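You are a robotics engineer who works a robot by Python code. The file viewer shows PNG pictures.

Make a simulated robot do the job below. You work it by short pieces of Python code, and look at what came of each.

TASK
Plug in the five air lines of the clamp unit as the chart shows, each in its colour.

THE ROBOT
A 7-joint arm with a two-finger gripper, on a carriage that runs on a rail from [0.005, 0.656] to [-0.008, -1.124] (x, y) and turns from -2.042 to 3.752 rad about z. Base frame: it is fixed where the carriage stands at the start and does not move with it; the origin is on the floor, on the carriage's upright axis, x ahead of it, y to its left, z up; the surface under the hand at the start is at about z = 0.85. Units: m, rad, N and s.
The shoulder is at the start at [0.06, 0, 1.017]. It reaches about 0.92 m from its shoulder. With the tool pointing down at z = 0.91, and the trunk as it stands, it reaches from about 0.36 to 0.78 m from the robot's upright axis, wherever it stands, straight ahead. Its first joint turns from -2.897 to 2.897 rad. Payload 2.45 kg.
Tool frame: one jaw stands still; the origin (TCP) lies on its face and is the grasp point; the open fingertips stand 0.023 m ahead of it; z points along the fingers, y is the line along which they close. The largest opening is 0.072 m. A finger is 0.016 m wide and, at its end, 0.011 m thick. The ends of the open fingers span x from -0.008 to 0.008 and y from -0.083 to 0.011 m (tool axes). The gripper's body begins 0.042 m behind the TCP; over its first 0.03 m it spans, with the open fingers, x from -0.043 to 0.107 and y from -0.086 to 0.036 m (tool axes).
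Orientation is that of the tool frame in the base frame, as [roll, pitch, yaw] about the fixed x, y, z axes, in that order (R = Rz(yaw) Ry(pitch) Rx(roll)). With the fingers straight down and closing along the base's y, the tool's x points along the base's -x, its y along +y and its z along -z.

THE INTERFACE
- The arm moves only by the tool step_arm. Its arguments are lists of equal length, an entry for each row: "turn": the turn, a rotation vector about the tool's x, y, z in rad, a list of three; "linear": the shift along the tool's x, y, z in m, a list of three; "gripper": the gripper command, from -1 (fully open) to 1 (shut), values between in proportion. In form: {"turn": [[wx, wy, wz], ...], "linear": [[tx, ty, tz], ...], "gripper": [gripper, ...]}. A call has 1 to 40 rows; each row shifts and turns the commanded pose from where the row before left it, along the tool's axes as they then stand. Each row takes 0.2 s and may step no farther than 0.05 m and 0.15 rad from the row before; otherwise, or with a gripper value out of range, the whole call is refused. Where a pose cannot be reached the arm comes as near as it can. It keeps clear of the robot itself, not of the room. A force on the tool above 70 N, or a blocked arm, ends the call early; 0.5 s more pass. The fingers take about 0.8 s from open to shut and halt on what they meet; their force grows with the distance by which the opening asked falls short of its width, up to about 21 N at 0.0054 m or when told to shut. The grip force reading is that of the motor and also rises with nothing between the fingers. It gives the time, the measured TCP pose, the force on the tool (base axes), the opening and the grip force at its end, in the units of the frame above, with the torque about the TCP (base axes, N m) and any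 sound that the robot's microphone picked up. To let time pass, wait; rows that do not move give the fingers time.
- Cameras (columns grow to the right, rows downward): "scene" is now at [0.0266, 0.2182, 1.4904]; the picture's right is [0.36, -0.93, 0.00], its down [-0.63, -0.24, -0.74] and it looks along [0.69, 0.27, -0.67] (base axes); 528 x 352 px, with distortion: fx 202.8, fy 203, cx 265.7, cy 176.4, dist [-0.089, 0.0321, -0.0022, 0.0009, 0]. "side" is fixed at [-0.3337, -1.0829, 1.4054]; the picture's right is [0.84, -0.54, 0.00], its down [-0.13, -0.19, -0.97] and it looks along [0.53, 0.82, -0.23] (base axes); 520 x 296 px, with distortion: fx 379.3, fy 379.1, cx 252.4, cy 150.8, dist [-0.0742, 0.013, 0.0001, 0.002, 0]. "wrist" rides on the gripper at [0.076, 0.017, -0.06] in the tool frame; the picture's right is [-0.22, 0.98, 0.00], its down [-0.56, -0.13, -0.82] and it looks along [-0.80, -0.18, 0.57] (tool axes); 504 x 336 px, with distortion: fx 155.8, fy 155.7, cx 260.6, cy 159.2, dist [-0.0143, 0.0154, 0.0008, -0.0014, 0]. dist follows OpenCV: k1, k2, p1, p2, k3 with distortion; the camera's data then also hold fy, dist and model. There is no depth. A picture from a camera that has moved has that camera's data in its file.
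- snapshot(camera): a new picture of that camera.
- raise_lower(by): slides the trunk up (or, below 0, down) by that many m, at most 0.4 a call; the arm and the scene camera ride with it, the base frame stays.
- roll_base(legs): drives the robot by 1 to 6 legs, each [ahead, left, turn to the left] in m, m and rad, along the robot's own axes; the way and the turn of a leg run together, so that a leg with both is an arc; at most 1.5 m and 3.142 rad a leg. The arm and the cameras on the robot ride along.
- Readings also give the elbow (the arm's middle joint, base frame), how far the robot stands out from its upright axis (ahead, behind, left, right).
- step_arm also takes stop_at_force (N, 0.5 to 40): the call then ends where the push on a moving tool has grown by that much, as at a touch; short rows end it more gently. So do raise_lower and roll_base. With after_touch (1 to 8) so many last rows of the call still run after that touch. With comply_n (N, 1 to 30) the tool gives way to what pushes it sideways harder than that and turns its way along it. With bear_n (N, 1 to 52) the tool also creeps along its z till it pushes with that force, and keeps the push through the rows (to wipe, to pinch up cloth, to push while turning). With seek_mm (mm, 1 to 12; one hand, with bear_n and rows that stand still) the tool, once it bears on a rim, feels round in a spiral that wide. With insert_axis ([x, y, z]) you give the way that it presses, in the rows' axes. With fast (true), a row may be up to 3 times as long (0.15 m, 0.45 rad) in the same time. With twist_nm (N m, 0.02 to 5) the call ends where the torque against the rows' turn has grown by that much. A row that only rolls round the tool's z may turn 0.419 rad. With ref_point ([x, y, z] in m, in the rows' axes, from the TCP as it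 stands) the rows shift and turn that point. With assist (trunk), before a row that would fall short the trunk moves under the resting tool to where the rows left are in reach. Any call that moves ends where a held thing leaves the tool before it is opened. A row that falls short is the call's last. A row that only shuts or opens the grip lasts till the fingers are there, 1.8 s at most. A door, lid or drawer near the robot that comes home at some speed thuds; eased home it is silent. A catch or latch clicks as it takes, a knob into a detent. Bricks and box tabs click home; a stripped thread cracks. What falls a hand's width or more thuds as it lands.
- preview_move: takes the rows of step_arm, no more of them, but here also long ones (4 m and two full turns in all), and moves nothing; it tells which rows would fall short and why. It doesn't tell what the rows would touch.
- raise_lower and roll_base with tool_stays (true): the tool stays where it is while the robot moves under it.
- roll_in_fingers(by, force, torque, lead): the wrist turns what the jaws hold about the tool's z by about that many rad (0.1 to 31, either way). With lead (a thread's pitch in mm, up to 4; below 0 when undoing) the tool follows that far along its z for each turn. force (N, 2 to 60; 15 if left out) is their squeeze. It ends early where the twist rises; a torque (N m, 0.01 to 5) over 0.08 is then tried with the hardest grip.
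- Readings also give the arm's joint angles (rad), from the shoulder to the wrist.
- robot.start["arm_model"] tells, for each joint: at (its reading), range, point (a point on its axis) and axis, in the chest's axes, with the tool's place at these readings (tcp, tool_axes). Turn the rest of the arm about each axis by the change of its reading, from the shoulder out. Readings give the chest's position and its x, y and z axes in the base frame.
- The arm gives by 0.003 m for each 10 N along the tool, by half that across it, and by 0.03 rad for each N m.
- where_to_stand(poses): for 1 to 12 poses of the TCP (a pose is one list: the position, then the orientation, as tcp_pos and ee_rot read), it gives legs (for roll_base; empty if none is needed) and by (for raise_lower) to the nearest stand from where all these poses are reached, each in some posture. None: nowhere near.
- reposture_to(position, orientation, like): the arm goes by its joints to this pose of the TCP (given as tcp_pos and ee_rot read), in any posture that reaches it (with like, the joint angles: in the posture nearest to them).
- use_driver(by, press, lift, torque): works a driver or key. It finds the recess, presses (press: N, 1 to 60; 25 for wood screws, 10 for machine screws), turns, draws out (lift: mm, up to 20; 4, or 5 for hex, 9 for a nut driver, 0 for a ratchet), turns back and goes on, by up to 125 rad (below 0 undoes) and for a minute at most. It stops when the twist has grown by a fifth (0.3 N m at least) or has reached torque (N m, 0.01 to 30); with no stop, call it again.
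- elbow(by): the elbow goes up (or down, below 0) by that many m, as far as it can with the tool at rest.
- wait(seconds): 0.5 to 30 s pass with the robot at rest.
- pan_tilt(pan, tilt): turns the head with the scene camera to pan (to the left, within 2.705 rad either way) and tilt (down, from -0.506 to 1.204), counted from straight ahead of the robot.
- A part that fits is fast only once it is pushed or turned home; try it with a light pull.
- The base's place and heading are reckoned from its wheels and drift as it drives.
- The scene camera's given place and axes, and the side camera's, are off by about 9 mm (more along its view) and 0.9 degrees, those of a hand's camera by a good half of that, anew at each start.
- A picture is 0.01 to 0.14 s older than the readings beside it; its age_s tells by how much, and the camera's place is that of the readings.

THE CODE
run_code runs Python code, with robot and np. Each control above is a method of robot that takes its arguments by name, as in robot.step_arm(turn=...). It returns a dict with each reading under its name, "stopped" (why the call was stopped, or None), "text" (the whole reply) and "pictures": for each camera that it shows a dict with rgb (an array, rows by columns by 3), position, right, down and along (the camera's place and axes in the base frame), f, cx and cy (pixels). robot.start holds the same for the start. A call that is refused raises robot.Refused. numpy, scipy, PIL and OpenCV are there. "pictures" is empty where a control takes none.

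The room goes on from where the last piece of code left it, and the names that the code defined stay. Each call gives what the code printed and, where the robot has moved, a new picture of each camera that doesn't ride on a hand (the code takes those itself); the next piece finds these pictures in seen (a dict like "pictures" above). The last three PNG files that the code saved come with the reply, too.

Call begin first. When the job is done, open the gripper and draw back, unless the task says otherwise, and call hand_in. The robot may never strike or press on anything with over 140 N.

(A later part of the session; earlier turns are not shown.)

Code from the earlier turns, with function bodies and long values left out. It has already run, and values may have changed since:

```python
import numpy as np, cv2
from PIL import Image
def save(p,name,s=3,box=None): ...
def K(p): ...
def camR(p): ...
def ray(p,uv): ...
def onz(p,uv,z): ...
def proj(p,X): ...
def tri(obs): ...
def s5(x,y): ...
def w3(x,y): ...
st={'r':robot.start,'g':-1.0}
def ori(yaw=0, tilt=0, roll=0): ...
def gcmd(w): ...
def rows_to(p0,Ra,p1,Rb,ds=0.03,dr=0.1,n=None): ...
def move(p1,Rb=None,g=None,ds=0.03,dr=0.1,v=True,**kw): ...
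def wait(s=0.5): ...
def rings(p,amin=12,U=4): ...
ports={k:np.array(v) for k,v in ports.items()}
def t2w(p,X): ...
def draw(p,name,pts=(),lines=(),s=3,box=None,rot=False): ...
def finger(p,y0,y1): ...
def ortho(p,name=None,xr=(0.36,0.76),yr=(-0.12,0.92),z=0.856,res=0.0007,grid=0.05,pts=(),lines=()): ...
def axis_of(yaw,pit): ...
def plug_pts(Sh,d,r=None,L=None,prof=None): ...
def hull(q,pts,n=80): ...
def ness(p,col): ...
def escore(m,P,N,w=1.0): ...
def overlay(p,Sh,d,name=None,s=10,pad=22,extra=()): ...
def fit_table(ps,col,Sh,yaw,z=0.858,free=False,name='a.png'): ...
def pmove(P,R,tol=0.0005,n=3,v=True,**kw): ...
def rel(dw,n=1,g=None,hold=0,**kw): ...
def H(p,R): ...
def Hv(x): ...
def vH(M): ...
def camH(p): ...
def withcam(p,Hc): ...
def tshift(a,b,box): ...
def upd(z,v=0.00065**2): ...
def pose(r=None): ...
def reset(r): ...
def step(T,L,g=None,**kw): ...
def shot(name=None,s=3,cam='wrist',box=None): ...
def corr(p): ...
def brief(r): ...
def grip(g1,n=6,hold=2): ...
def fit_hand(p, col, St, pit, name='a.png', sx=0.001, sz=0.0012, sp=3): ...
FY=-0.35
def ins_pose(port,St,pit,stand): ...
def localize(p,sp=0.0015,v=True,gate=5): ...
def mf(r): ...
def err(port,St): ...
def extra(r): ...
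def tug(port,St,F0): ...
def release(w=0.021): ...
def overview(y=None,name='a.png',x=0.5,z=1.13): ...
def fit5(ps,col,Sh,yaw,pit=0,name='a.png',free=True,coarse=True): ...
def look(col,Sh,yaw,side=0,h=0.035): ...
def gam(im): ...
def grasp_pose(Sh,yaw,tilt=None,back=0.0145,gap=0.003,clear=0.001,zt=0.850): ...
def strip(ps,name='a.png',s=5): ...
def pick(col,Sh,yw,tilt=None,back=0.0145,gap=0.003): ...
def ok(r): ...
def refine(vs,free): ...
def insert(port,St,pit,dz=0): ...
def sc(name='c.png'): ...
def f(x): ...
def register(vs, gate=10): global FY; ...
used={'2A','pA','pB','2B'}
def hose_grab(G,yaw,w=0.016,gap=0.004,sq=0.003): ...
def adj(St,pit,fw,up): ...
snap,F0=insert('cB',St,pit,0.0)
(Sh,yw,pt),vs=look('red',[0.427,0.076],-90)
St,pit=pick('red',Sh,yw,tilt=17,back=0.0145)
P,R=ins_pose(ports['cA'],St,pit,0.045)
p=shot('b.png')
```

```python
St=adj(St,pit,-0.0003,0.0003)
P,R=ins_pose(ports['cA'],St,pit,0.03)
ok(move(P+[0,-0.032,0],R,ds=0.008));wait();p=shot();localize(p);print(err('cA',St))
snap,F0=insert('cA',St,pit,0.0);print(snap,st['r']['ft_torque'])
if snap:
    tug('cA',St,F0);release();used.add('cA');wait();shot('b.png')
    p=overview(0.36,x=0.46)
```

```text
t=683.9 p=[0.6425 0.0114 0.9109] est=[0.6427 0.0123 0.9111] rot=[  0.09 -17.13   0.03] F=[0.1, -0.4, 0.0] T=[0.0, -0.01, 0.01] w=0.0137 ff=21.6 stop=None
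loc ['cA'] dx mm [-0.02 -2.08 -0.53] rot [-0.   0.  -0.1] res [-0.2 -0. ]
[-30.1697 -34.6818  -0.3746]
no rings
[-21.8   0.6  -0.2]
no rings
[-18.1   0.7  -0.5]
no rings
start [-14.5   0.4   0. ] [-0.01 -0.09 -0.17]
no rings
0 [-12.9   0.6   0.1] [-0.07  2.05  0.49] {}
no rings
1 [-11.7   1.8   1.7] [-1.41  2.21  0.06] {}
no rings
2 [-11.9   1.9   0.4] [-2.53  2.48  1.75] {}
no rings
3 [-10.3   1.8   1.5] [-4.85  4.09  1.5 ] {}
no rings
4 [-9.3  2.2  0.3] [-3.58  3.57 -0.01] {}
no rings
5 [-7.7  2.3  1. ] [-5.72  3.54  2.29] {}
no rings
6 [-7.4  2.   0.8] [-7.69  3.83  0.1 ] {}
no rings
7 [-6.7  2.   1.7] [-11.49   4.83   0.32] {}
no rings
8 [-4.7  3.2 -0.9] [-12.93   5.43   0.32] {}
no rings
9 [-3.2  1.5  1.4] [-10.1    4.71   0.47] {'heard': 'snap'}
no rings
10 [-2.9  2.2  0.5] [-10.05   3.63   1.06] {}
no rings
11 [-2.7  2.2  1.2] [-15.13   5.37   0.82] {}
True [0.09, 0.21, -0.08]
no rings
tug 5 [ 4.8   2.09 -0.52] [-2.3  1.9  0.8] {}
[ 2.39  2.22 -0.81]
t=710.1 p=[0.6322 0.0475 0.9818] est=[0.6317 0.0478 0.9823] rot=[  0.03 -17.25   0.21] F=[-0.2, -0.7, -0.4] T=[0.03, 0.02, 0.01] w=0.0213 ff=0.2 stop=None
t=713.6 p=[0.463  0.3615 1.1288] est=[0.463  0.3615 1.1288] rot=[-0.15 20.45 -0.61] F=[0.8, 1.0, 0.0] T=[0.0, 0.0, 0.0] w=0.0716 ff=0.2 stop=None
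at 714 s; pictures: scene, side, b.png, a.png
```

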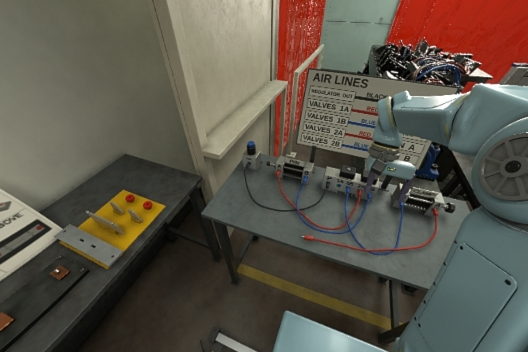

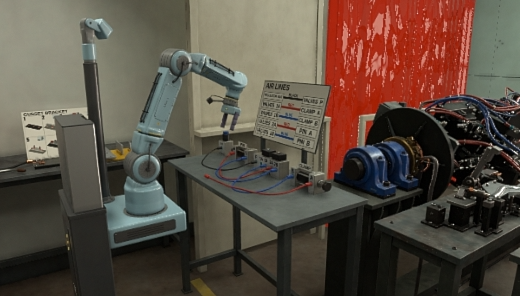

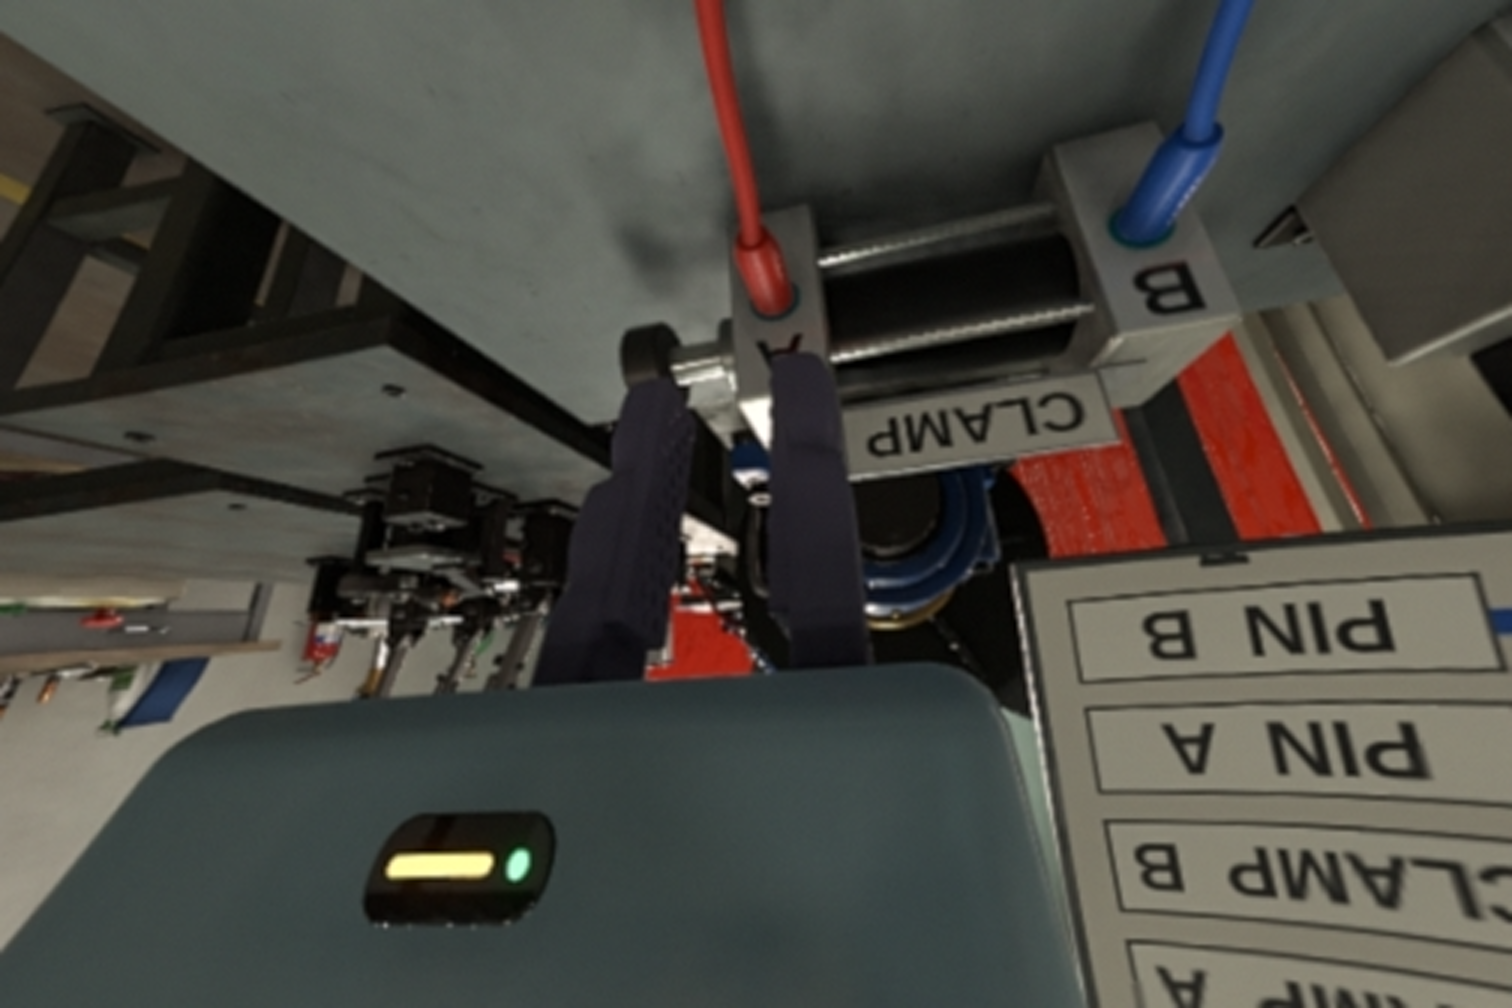

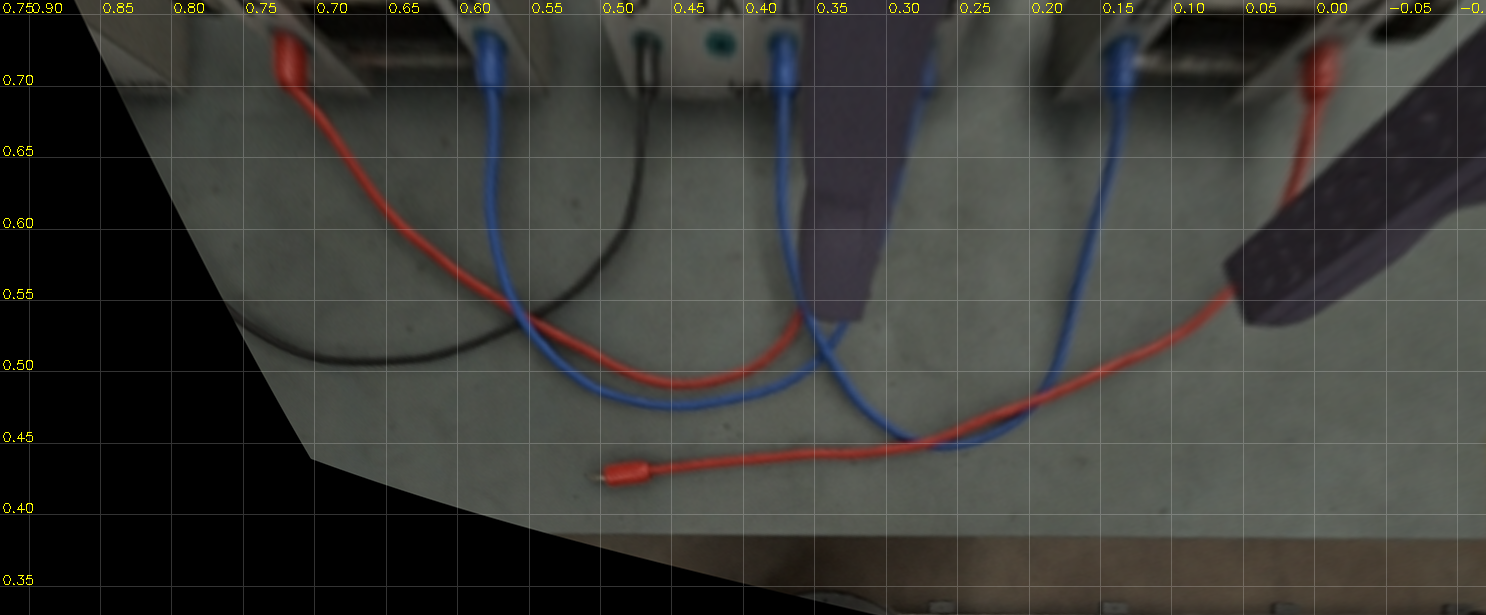

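```python
move([0.45,0.45,1.03],ori(50,0))
(Sh,yw,pt),vs=look('red',[0.427,0.495],97)
print([round(x,2) for x in st['r']['joint angles']],st['r']['robot x, y, heading'])
```

```text
t=716.5 p=[0.449  0.4499 1.0319] est=[0.4494 0.4499 1.0312] rot=[-0.09  0.   50.28] F=[-0.2, 0.5, 0.1] T=[0.0, 0.01, 0.03] w=0.0716 ff=0.1 stop=None
fit [0.4237 0.4949 0.858 ] yaw 100.2 pitch 0.0 score 0.556
t=721.2 p=[0.4186 0.4716 0.9108] est=[0.4179 0.4727 0.9106] rot=[ -0.09 -16.96 100.07] F=[-0.6, 0.5, 0.2] T=[0.0, -0.03, -0.02] w=0.0278 ff=0.1 stop=None
fit [0.4247 0.4951 0.857 ] yaw 98.1 pitch -0.1 score 0.546
[0.2, 0.58, 0.73, 2.23, -0.35, 0.45, -1.22] [0.0006, 0.2815, -0.005]
at 722 s; pictures: scene, side, b.png, a.png
```

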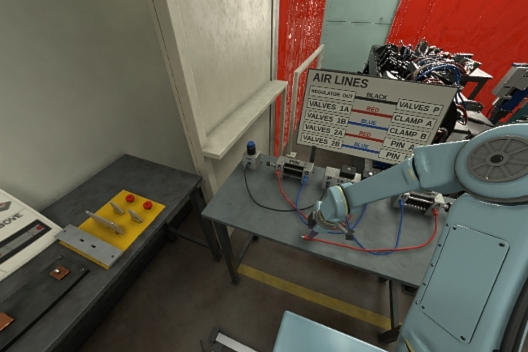

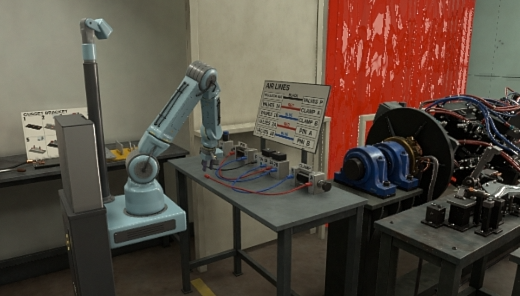

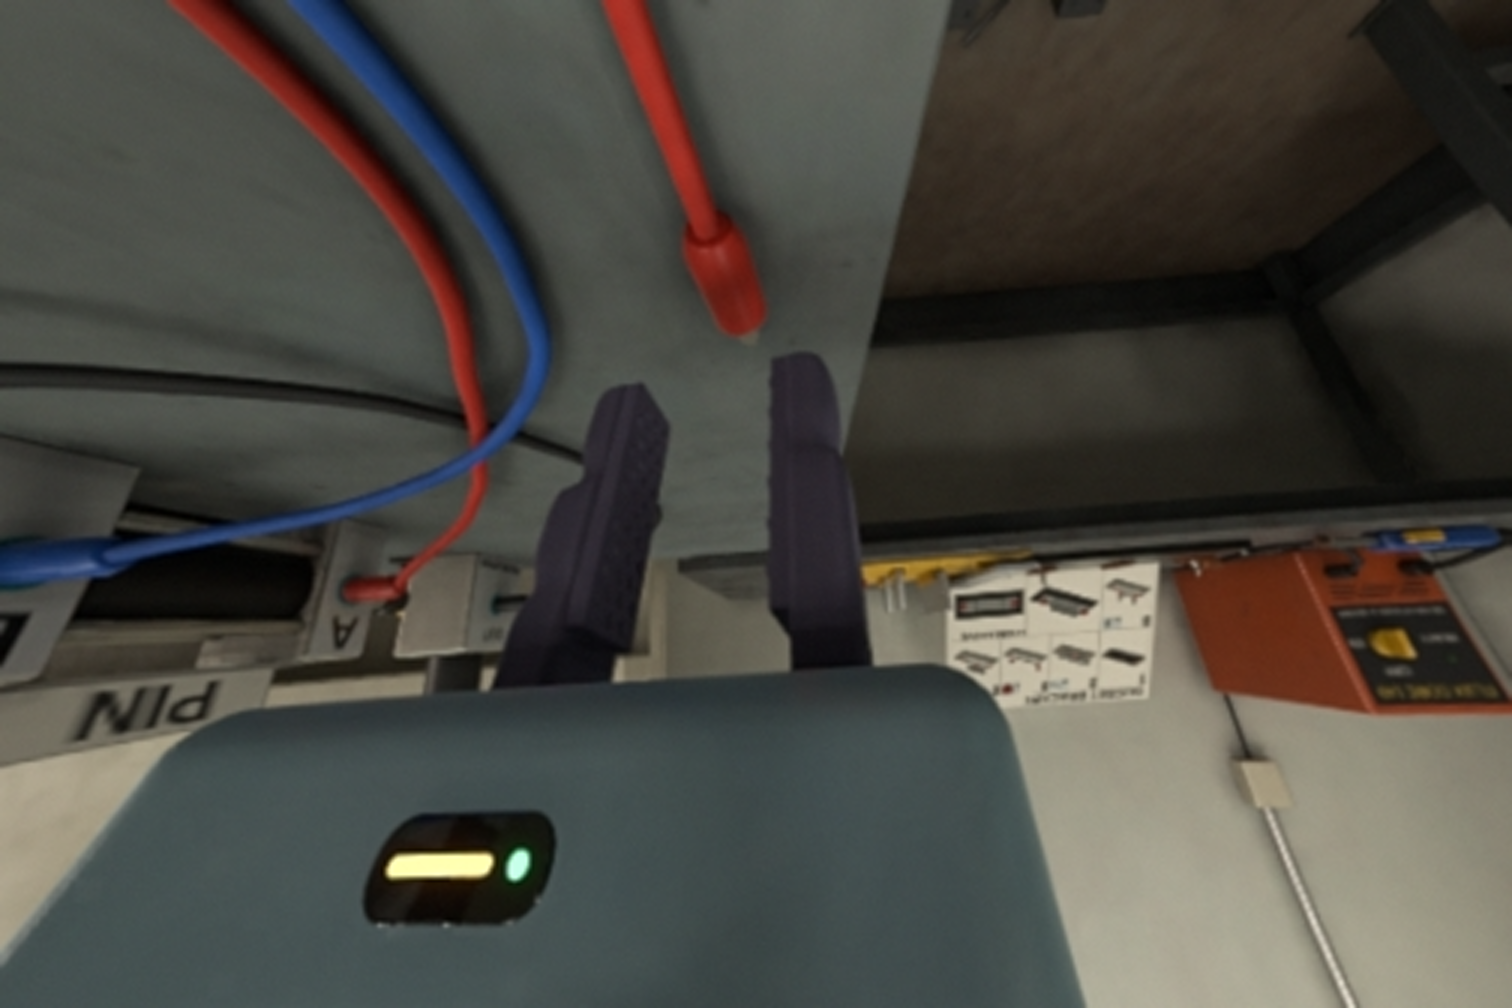

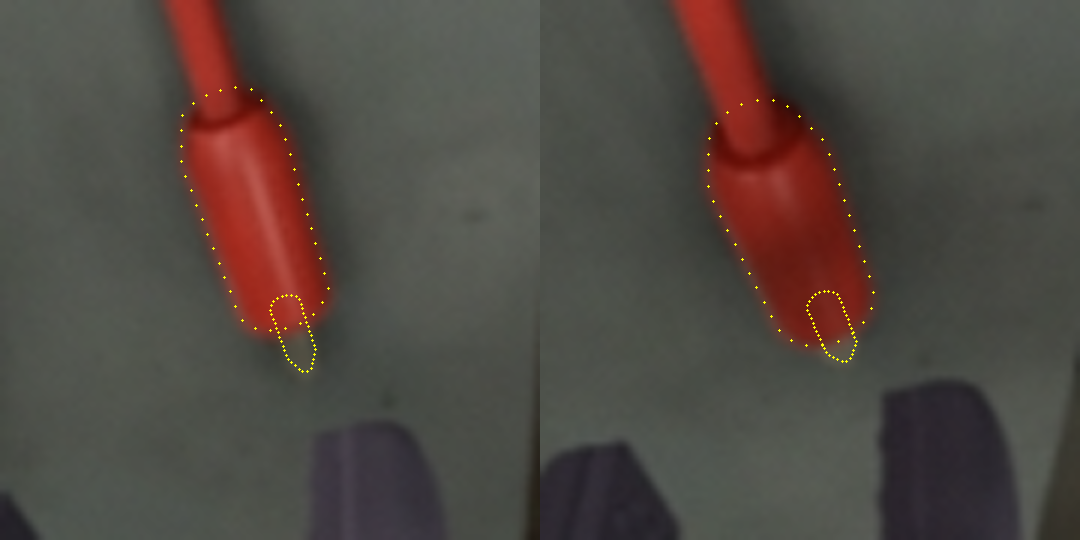

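```python
St,pit=pick('red',Sh,yw,tilt=18,back=0.015)
ok(rel([0,-0.005,0.04],n=8))
ok(move([0.47,0.45,0.97],ori(70,pit),ds=0.01,dr=0.05))
ok(move([0.56,0.42,0.965],ori(25,pit),ds=0.01,dr=0.05))
vs=[]
for P_ in ([0.615,0.385,0.95],[0.635,0.38,0.945],[0.63,0.39,0.965]):
    ok(move(P_,ori(FY,pit),ds=0.01,dr=0.05,v=False));wait();vs.append(shot())
for v in vs:
    uv=proj(corr(v),ports['1A'])[0];print(uv,[(d['uv']-uv,round(d['res'],3)) for d in rings(v) if np.linalg.norm(d['uv']-uv)<8])
save(vs[1],'b.png');fit_hand(vs[1],'red',St,pit,name='c.png')
```

```text
touch [0.4177, 0.4737, 0.8739] [0.2, -0.3, -0.5] [0.02, -0.01, -0.01] True
width 0.0141 7.2 [ 0.04 -0.19  0.1 ]
width 0.0135 20.7 [ 0.13  0.42 -0.29]
St [-0.0141 -0.0067  0.0228] 18.00362112732688
lift 0.0135 None
wait 0.0135 None
t=734.9 p=[0.4698 0.4515 0.9693] est=[0.4699 0.4509 0.9696] rot=[ -0.15 -18.05  70.11] F=[0.4, -0.3, -0.9] T=[0.01, -0.02, 0.0] w=0.0135 ff=21.0 stop=None
t=738.6 p=[0.5602 0.4206 0.9648] est=[0.5601 0.4204 0.9649] rot=[ -0.09 -17.99  25.19] F=[-0.5, -0.1, 0.2] T=[-0.02, -0.01, -0.02] w=0.0135 ff=20.9 stop=None
[292.8883 128.0754] [(array([ 0.2244, -0.0665]), np.float64(0.012))]
[298.7532 120.8781] [(array([ 0.3307, -0.5221]), np.float64(0.011))]
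[286.1348 108.488 ] [(array([ 0.5009, -0.9428]), np.float64(0.01))]
hand fit [-0.0126 -0.0067  0.0212] pit 17.6 [-1.9124 -0.9569 -0.4265] 0.278
at 744 s; pictures: scene, side, a.png, b.png, c.png
```

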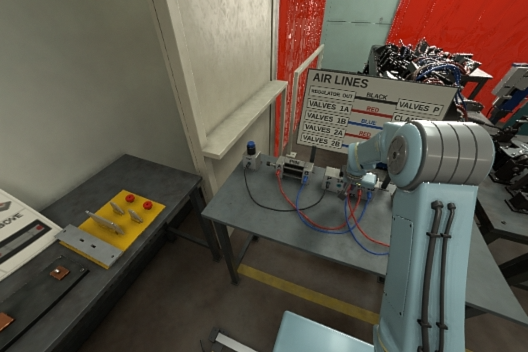

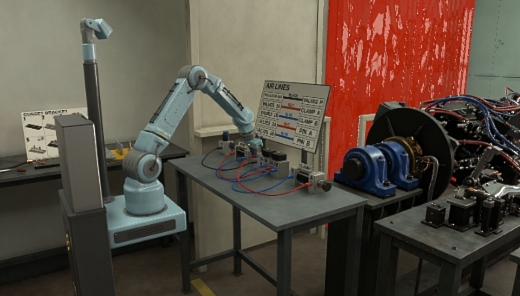

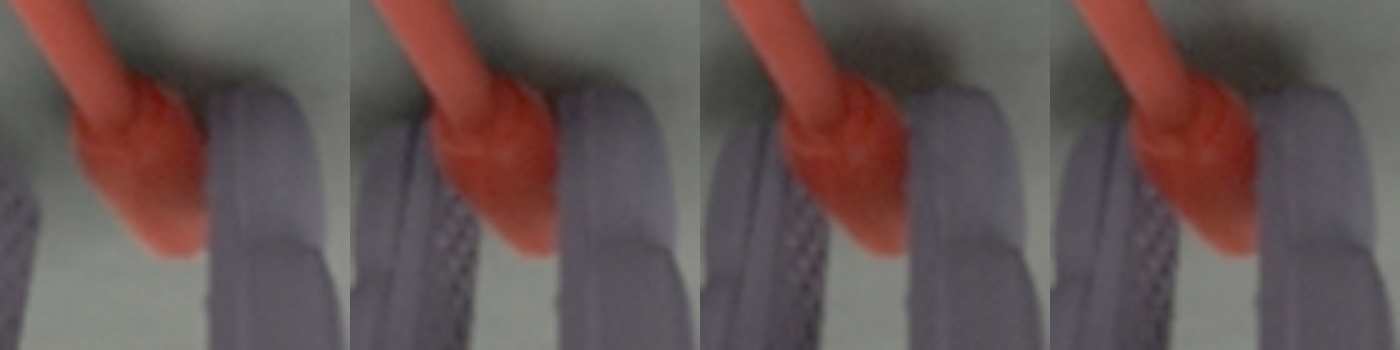

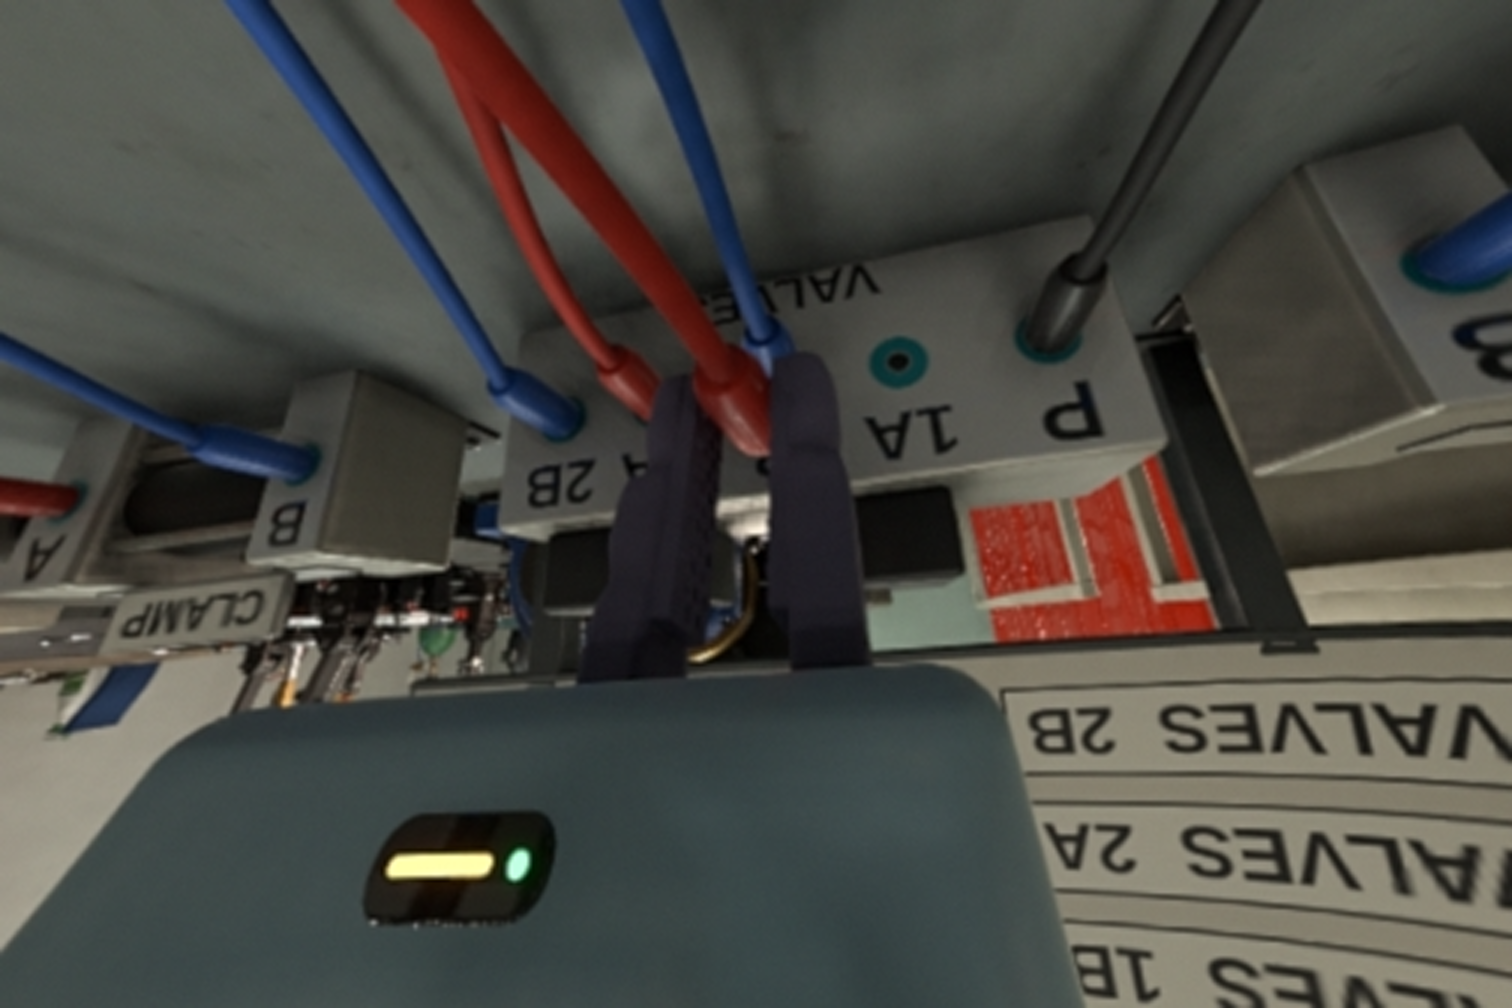

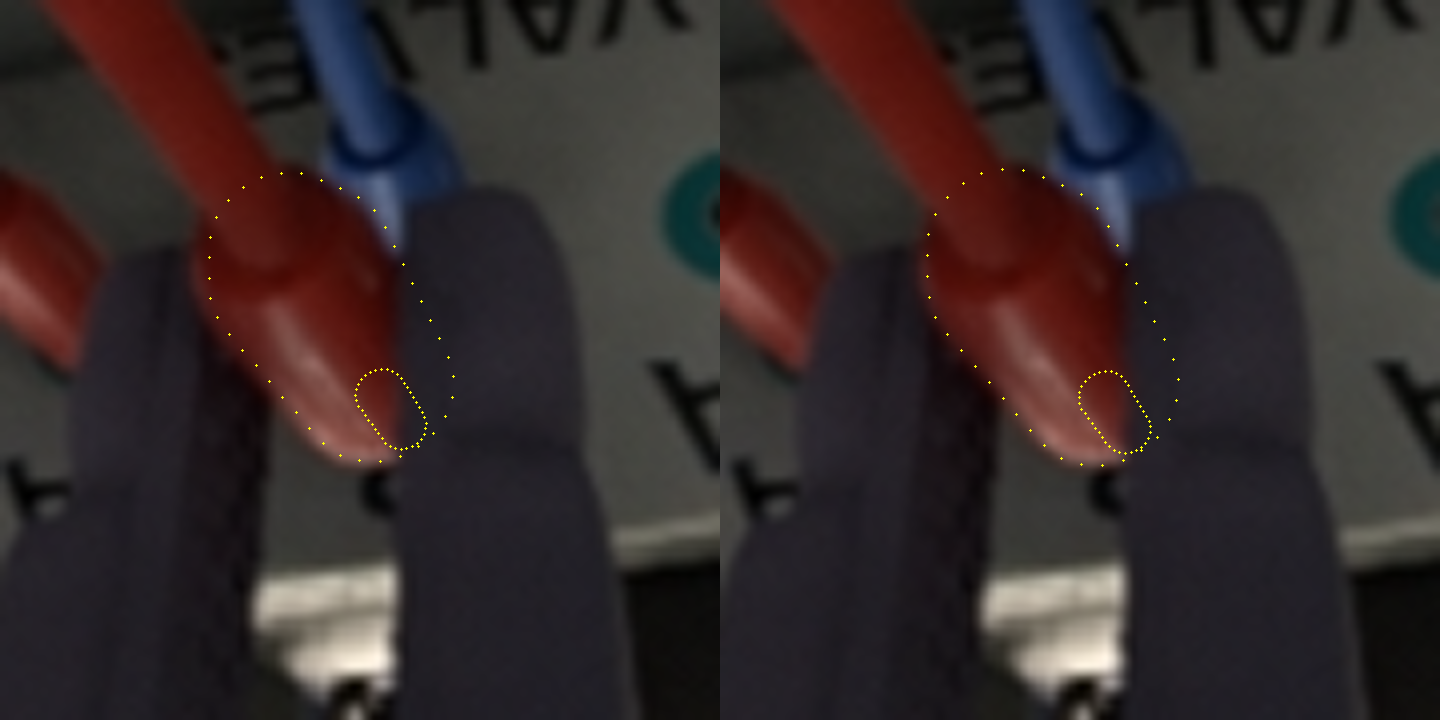

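```python
St=adj(St,pit,-0.0013,0.0002);St[1]-=0.0003
P,R=ins_pose(ports['1A'],St,pit,0.045)
ok(move(P+[0,0,0.03],R,ds=0.01));ok(move(P,R,ds=0.008,stop_at_force=4));wait();shot('c.png')
import io,contextlib
snap,F0=insert('1A',St,pit,0.0);print(snap,st['r']['ft_torque'])
if snap:
    tug('1A',St,F0);release(0.0195);used.add('1A');wait();shot('b.png')
    p=overview(0.42,x=0.47,z=1.16)
```

```text
t=745.6 p=[0.6302 0.4197 0.9424] est=[0.6297 0.4188 0.9424] rot=[ -0.38 -18.11  -0.44] F=[0.5, 0.0, 0.0] T=[0.01, -0.04, 0.03] w=0.0135 ff=20.6 stop=None
t=747.3 p=[0.6307 0.4163 0.9118] est=[0.6299 0.4177 0.9122] rot=[  0.15 -18.05  -0.03] F=[-0.2, -0.6, -0.3] T=[0.02, 0.0, 0.01] w=0.0135 ff=21.0 stop=None
no rings
[-22.7   0.4   0.2]
no rings
[-18.3  -0.   -0. ]
no rings
start [-14.3   0.   -0.3] [-0.23  0.09 -0.32]
no rings
0 [-12.4   0.2  -0.2] [-0.06 -0.28  0.07] {}
no rings
1 [-11.3  -0.   -0.3] [-0.61 -1.7   0.69] {}
no rings
2 [-10.1   0.4  -0.7] [-1.55 -1.84  0.6 ] {}
no rings
3 [-9.8  1.   0.3] [-3.41 -0.54  0.54] {}
no rings
4 [-8.4 -0.1 -0.3] [-4.45 -1.    0.48] {}
no rings
5 [-7.2  0.4 -0.9] [-4.08 -0.46 -0.16] {}
no rings
6 [-6.8  0.4 -0.2] [-7.56 -1.63 -0.15] {}
no rings
7 [-5.7  0.9 -0.5] [-9.88 -2.18  0.14] {}
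no rings
8 [-5.3  0.8 -0.5] [-11.13  -0.63   0.2 ] {}
no rings
9 [-4.3  0.6 -0.2] [-13.09  -1.39   0.57] {}
no rings
10 [-1.4 -0.  -0.7] [-9.87 -2.27  0.42] {'heard': 'snap'}
no rings
11 [-1.3 -0.1 -0.9] [-11.75  -2.1    0.77] {}
no rings
12 [-1.   0.1 -0.6] [-14.87  -1.08   0.9 ] {}
True [-0.03, 0.19, -0.17]
no rings
tug 4 [3.73 0.96 0.85] [-2.3  0.6 -0.6] {}
[-2.43 -0.91  1.36]
t=773.1 p=[0.6368 0.4223 0.9832] est=[0.6365 0.421  0.9821] rot=[  0.21 -17.88  -0.09] F=[0.0, 0.5, 0.2] T=[-0.01, -0.02, 0.01] w=0.0192 ff=0.2 stop=None
t=775.8 p=[0.4692 0.4188 1.1607] est=[0.4695 0.4193 1.1604] rot=[ 0.03 19.88 -0.02] F=[-0.7, -0.6, -0.2] T=[-0.01, 0.04, 0.01] w=0.0719 ff=0.0 stop=None
at 776 s; pictures: scene, side, c.png, b.png, a.png
```

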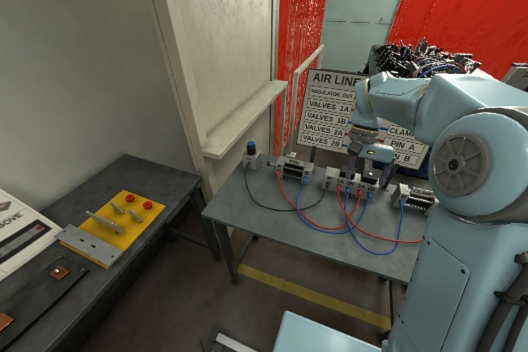

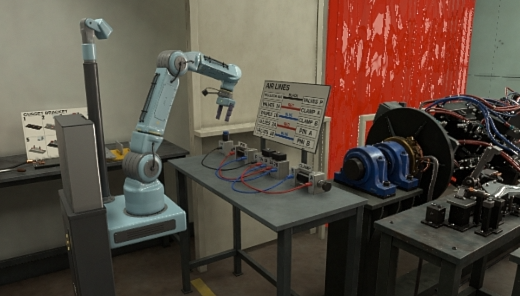

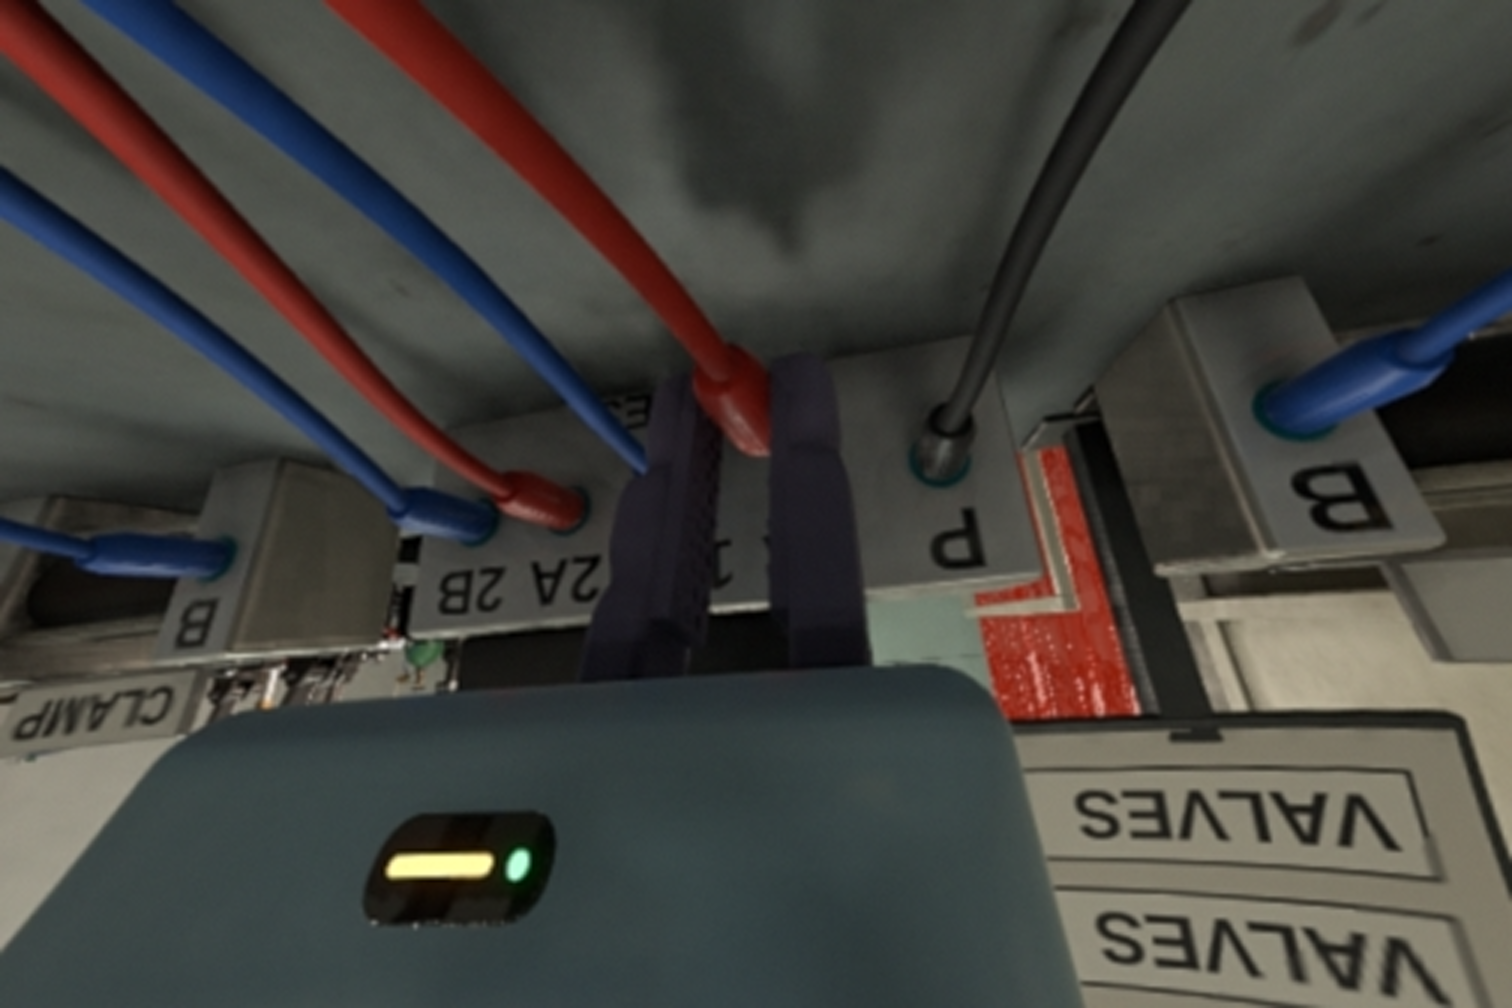

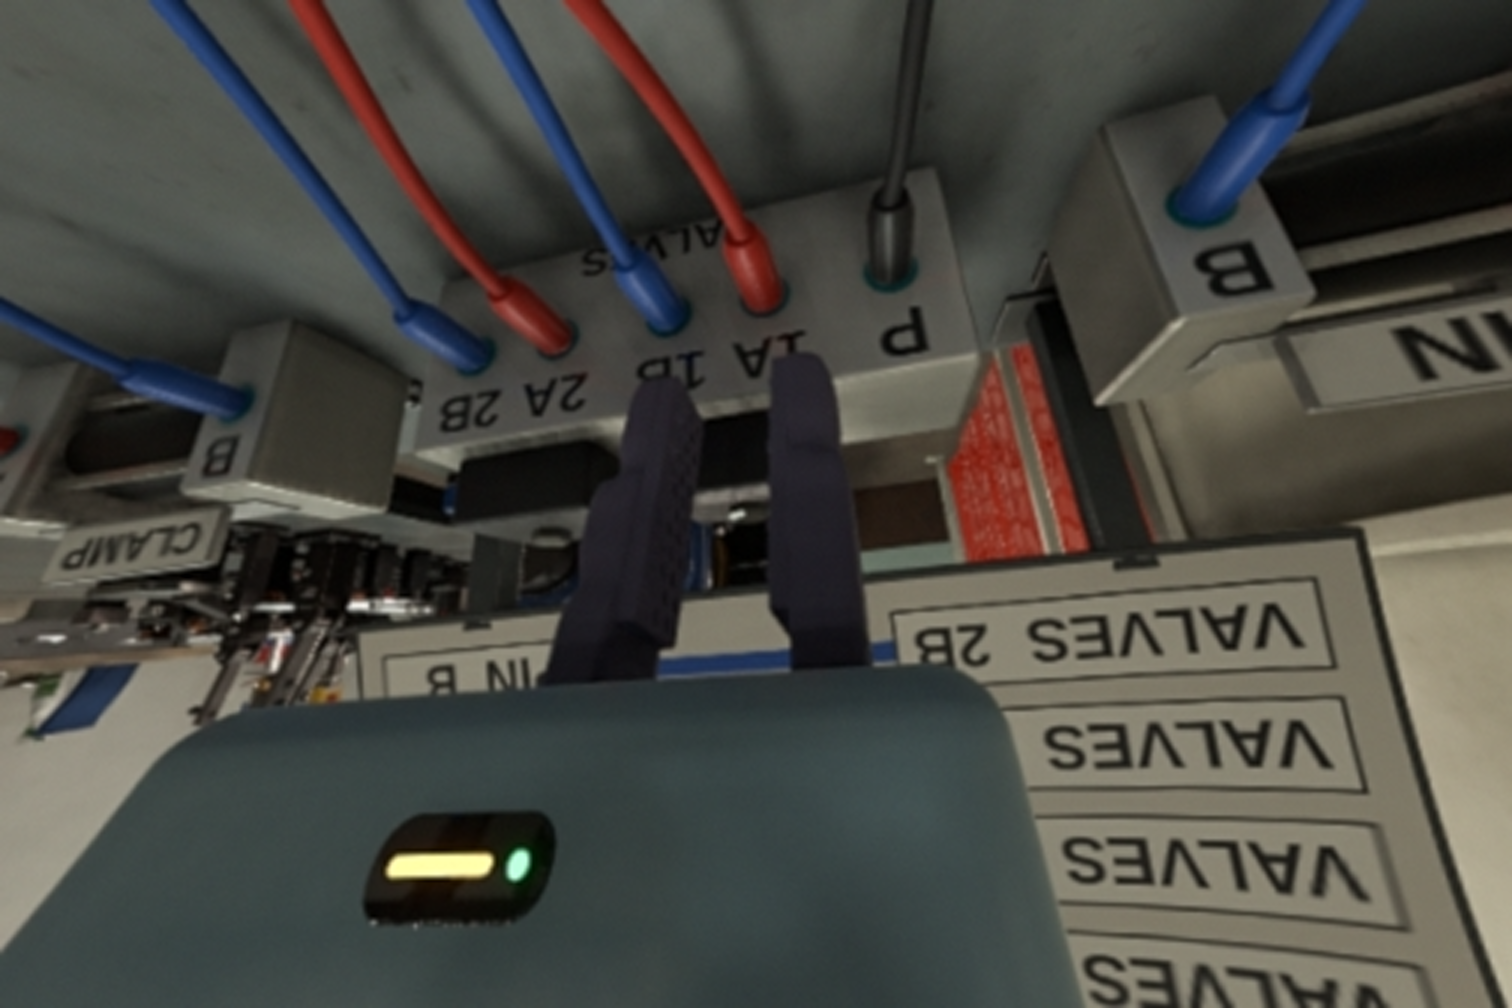

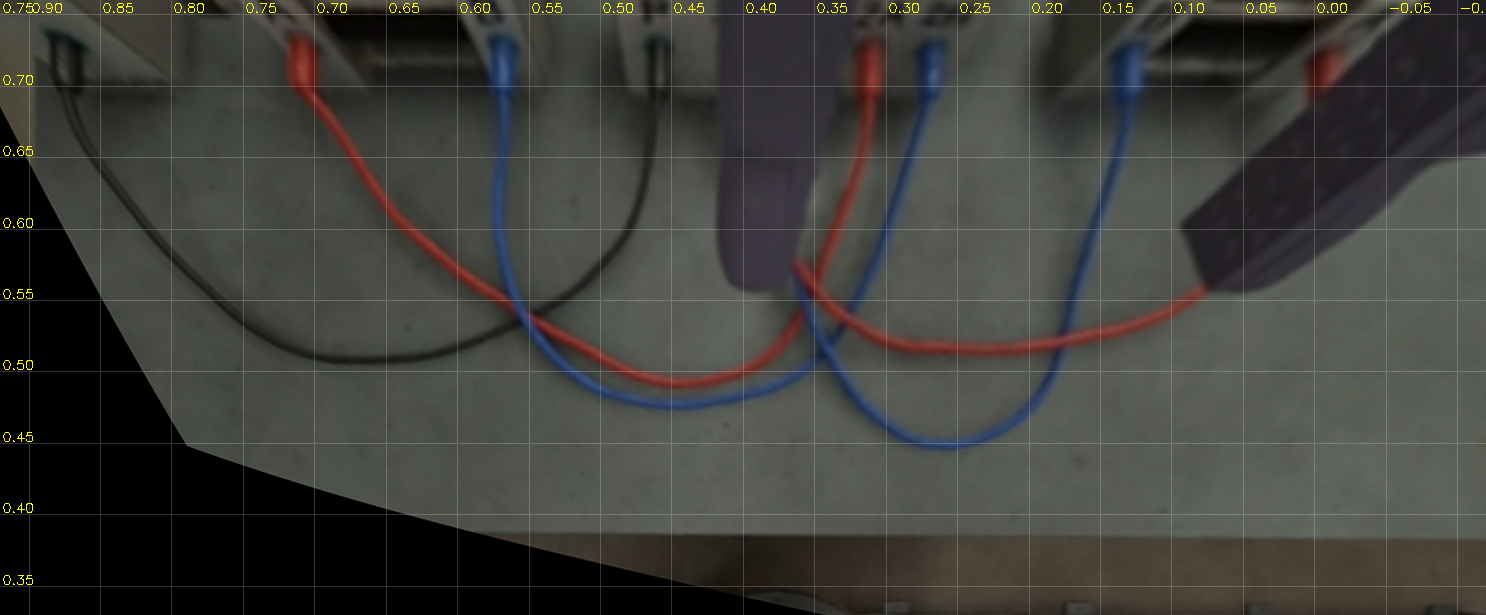

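```python
def crop(p,k,s=8,h=22):
    uv=proj(corr(p),ports[k]-[0.01,0,0])[0];x0=int(np.clip(uv[0]-h,0,504-2*h));y0=int(np.clip(uv[1]-h,0,336-2*h))
    im=gam(draw(p,None,s=s,box=(x0,y0,x0+2*h,y0+2*h))).copy();cv2.putText(im,k,(5,25),0,0.9,(255,255,0),2);return im
T={}
move([0.55,0.70,1.05],ori(30,0),v=False);move([0.60,0.77,0.975],ori(65,0),v=False);wait();T['reg']=crop(shot(),'reg')
move([0.58,0.68,1.02],ori(0,0),v=False);move([0.62,0.64,1.0],ori(-90,0),v=False)
for y,ks in((0.655,['pA']),(0.53,['pB']),(0.43,['P','1A']),(0.345,['1B','2A']),(0.26,['2B']),(0.14,['cB']),(0.015,['cA'])):
    r=move([0.655,y,0.965],ori(-90,0),v=False);assert not r['stopped'],r['text']
    wait();p=shot()
    for k in ks: T[k]=crop(p,k)
L=list(T.values());Image.fromarray(np.vstack([np.hstack(L[:5]),np.hstack(L[5:])])).save('a.png')
move([0.55,0.03,1.08],ori(-45,0),v=False);move([0.42,-0.02,1.2],ori(0,0),g=-1);wait()
save(shot(cam='scene'),'b.png',6,(220,55,480,290))
```

```text
t=803.6 p=[ 0.4178 -0.0188  1.2002] est=[ 0.4186 -0.0192  1.2001] rot=[-0.03 -0.23  0.03] F=[0.3, -0.4, -0.3] T=[-0.01, -0.02, -0.01] w=0.0719 ff=0.0 stop=None
at 804 s; pictures: scene, side, a.png, b.png
```

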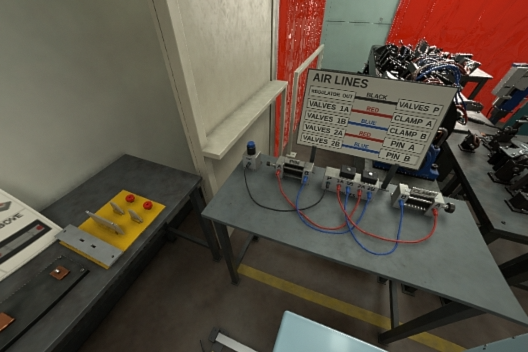

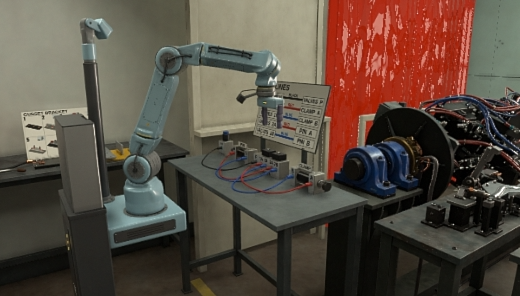

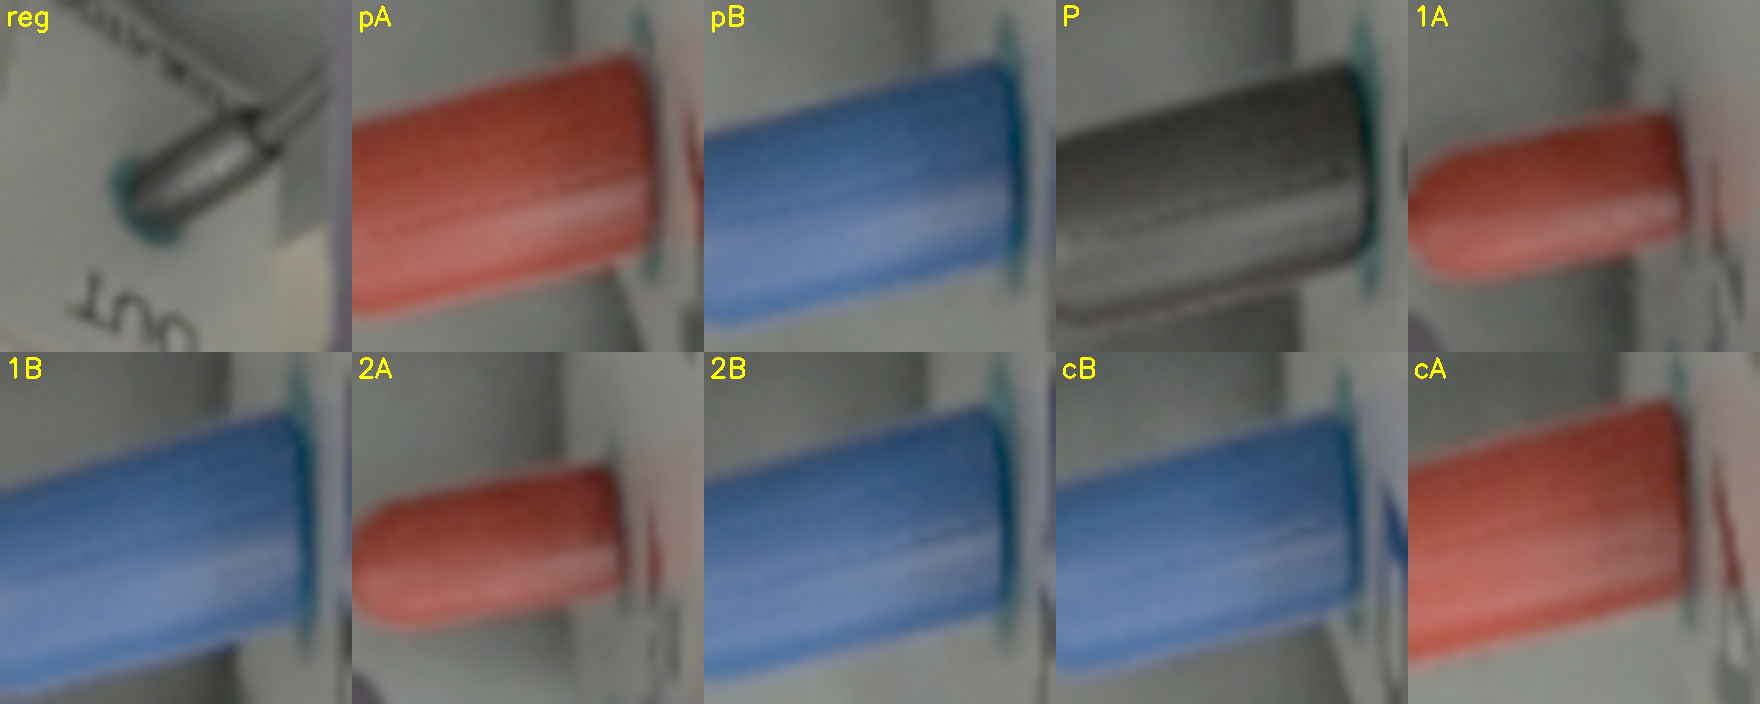

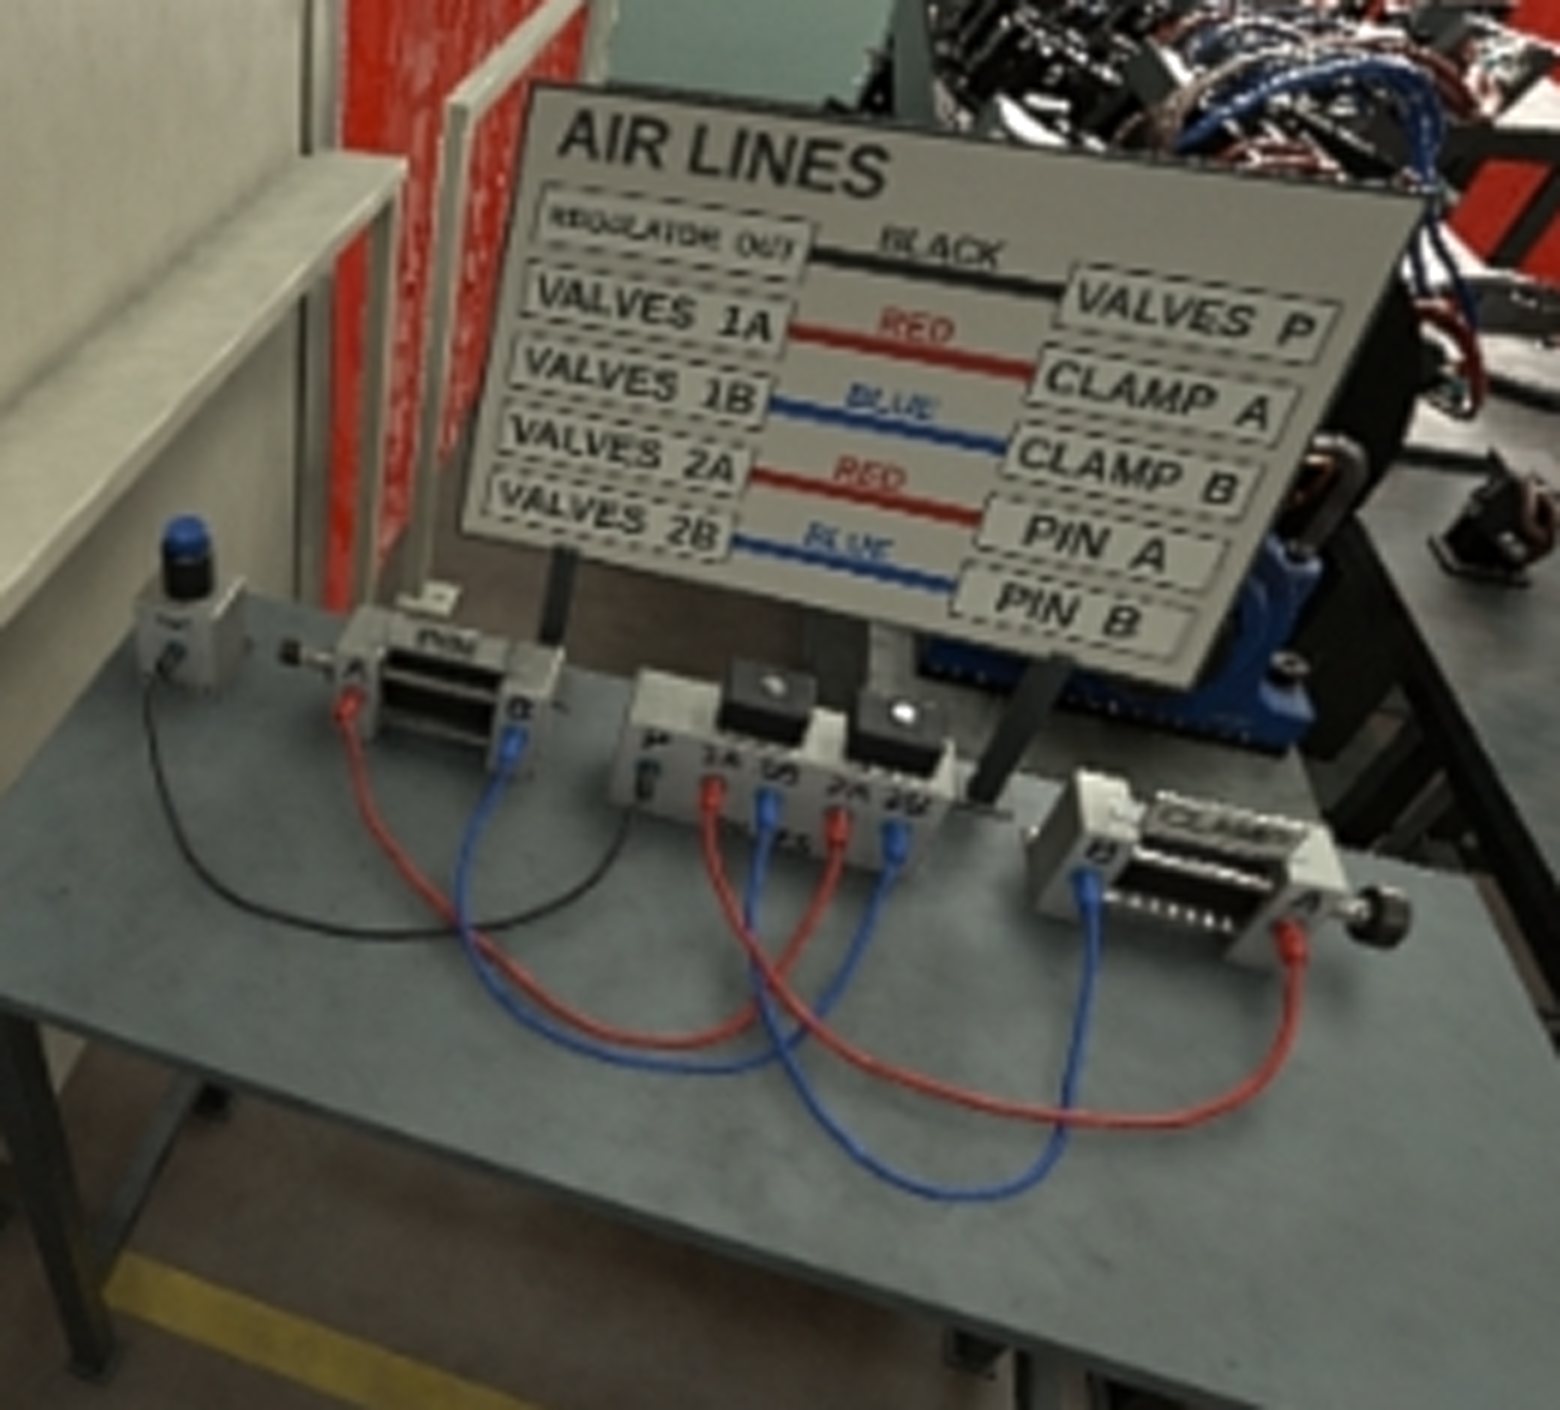

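Request:
hand_in()

```text
Handed in.
```

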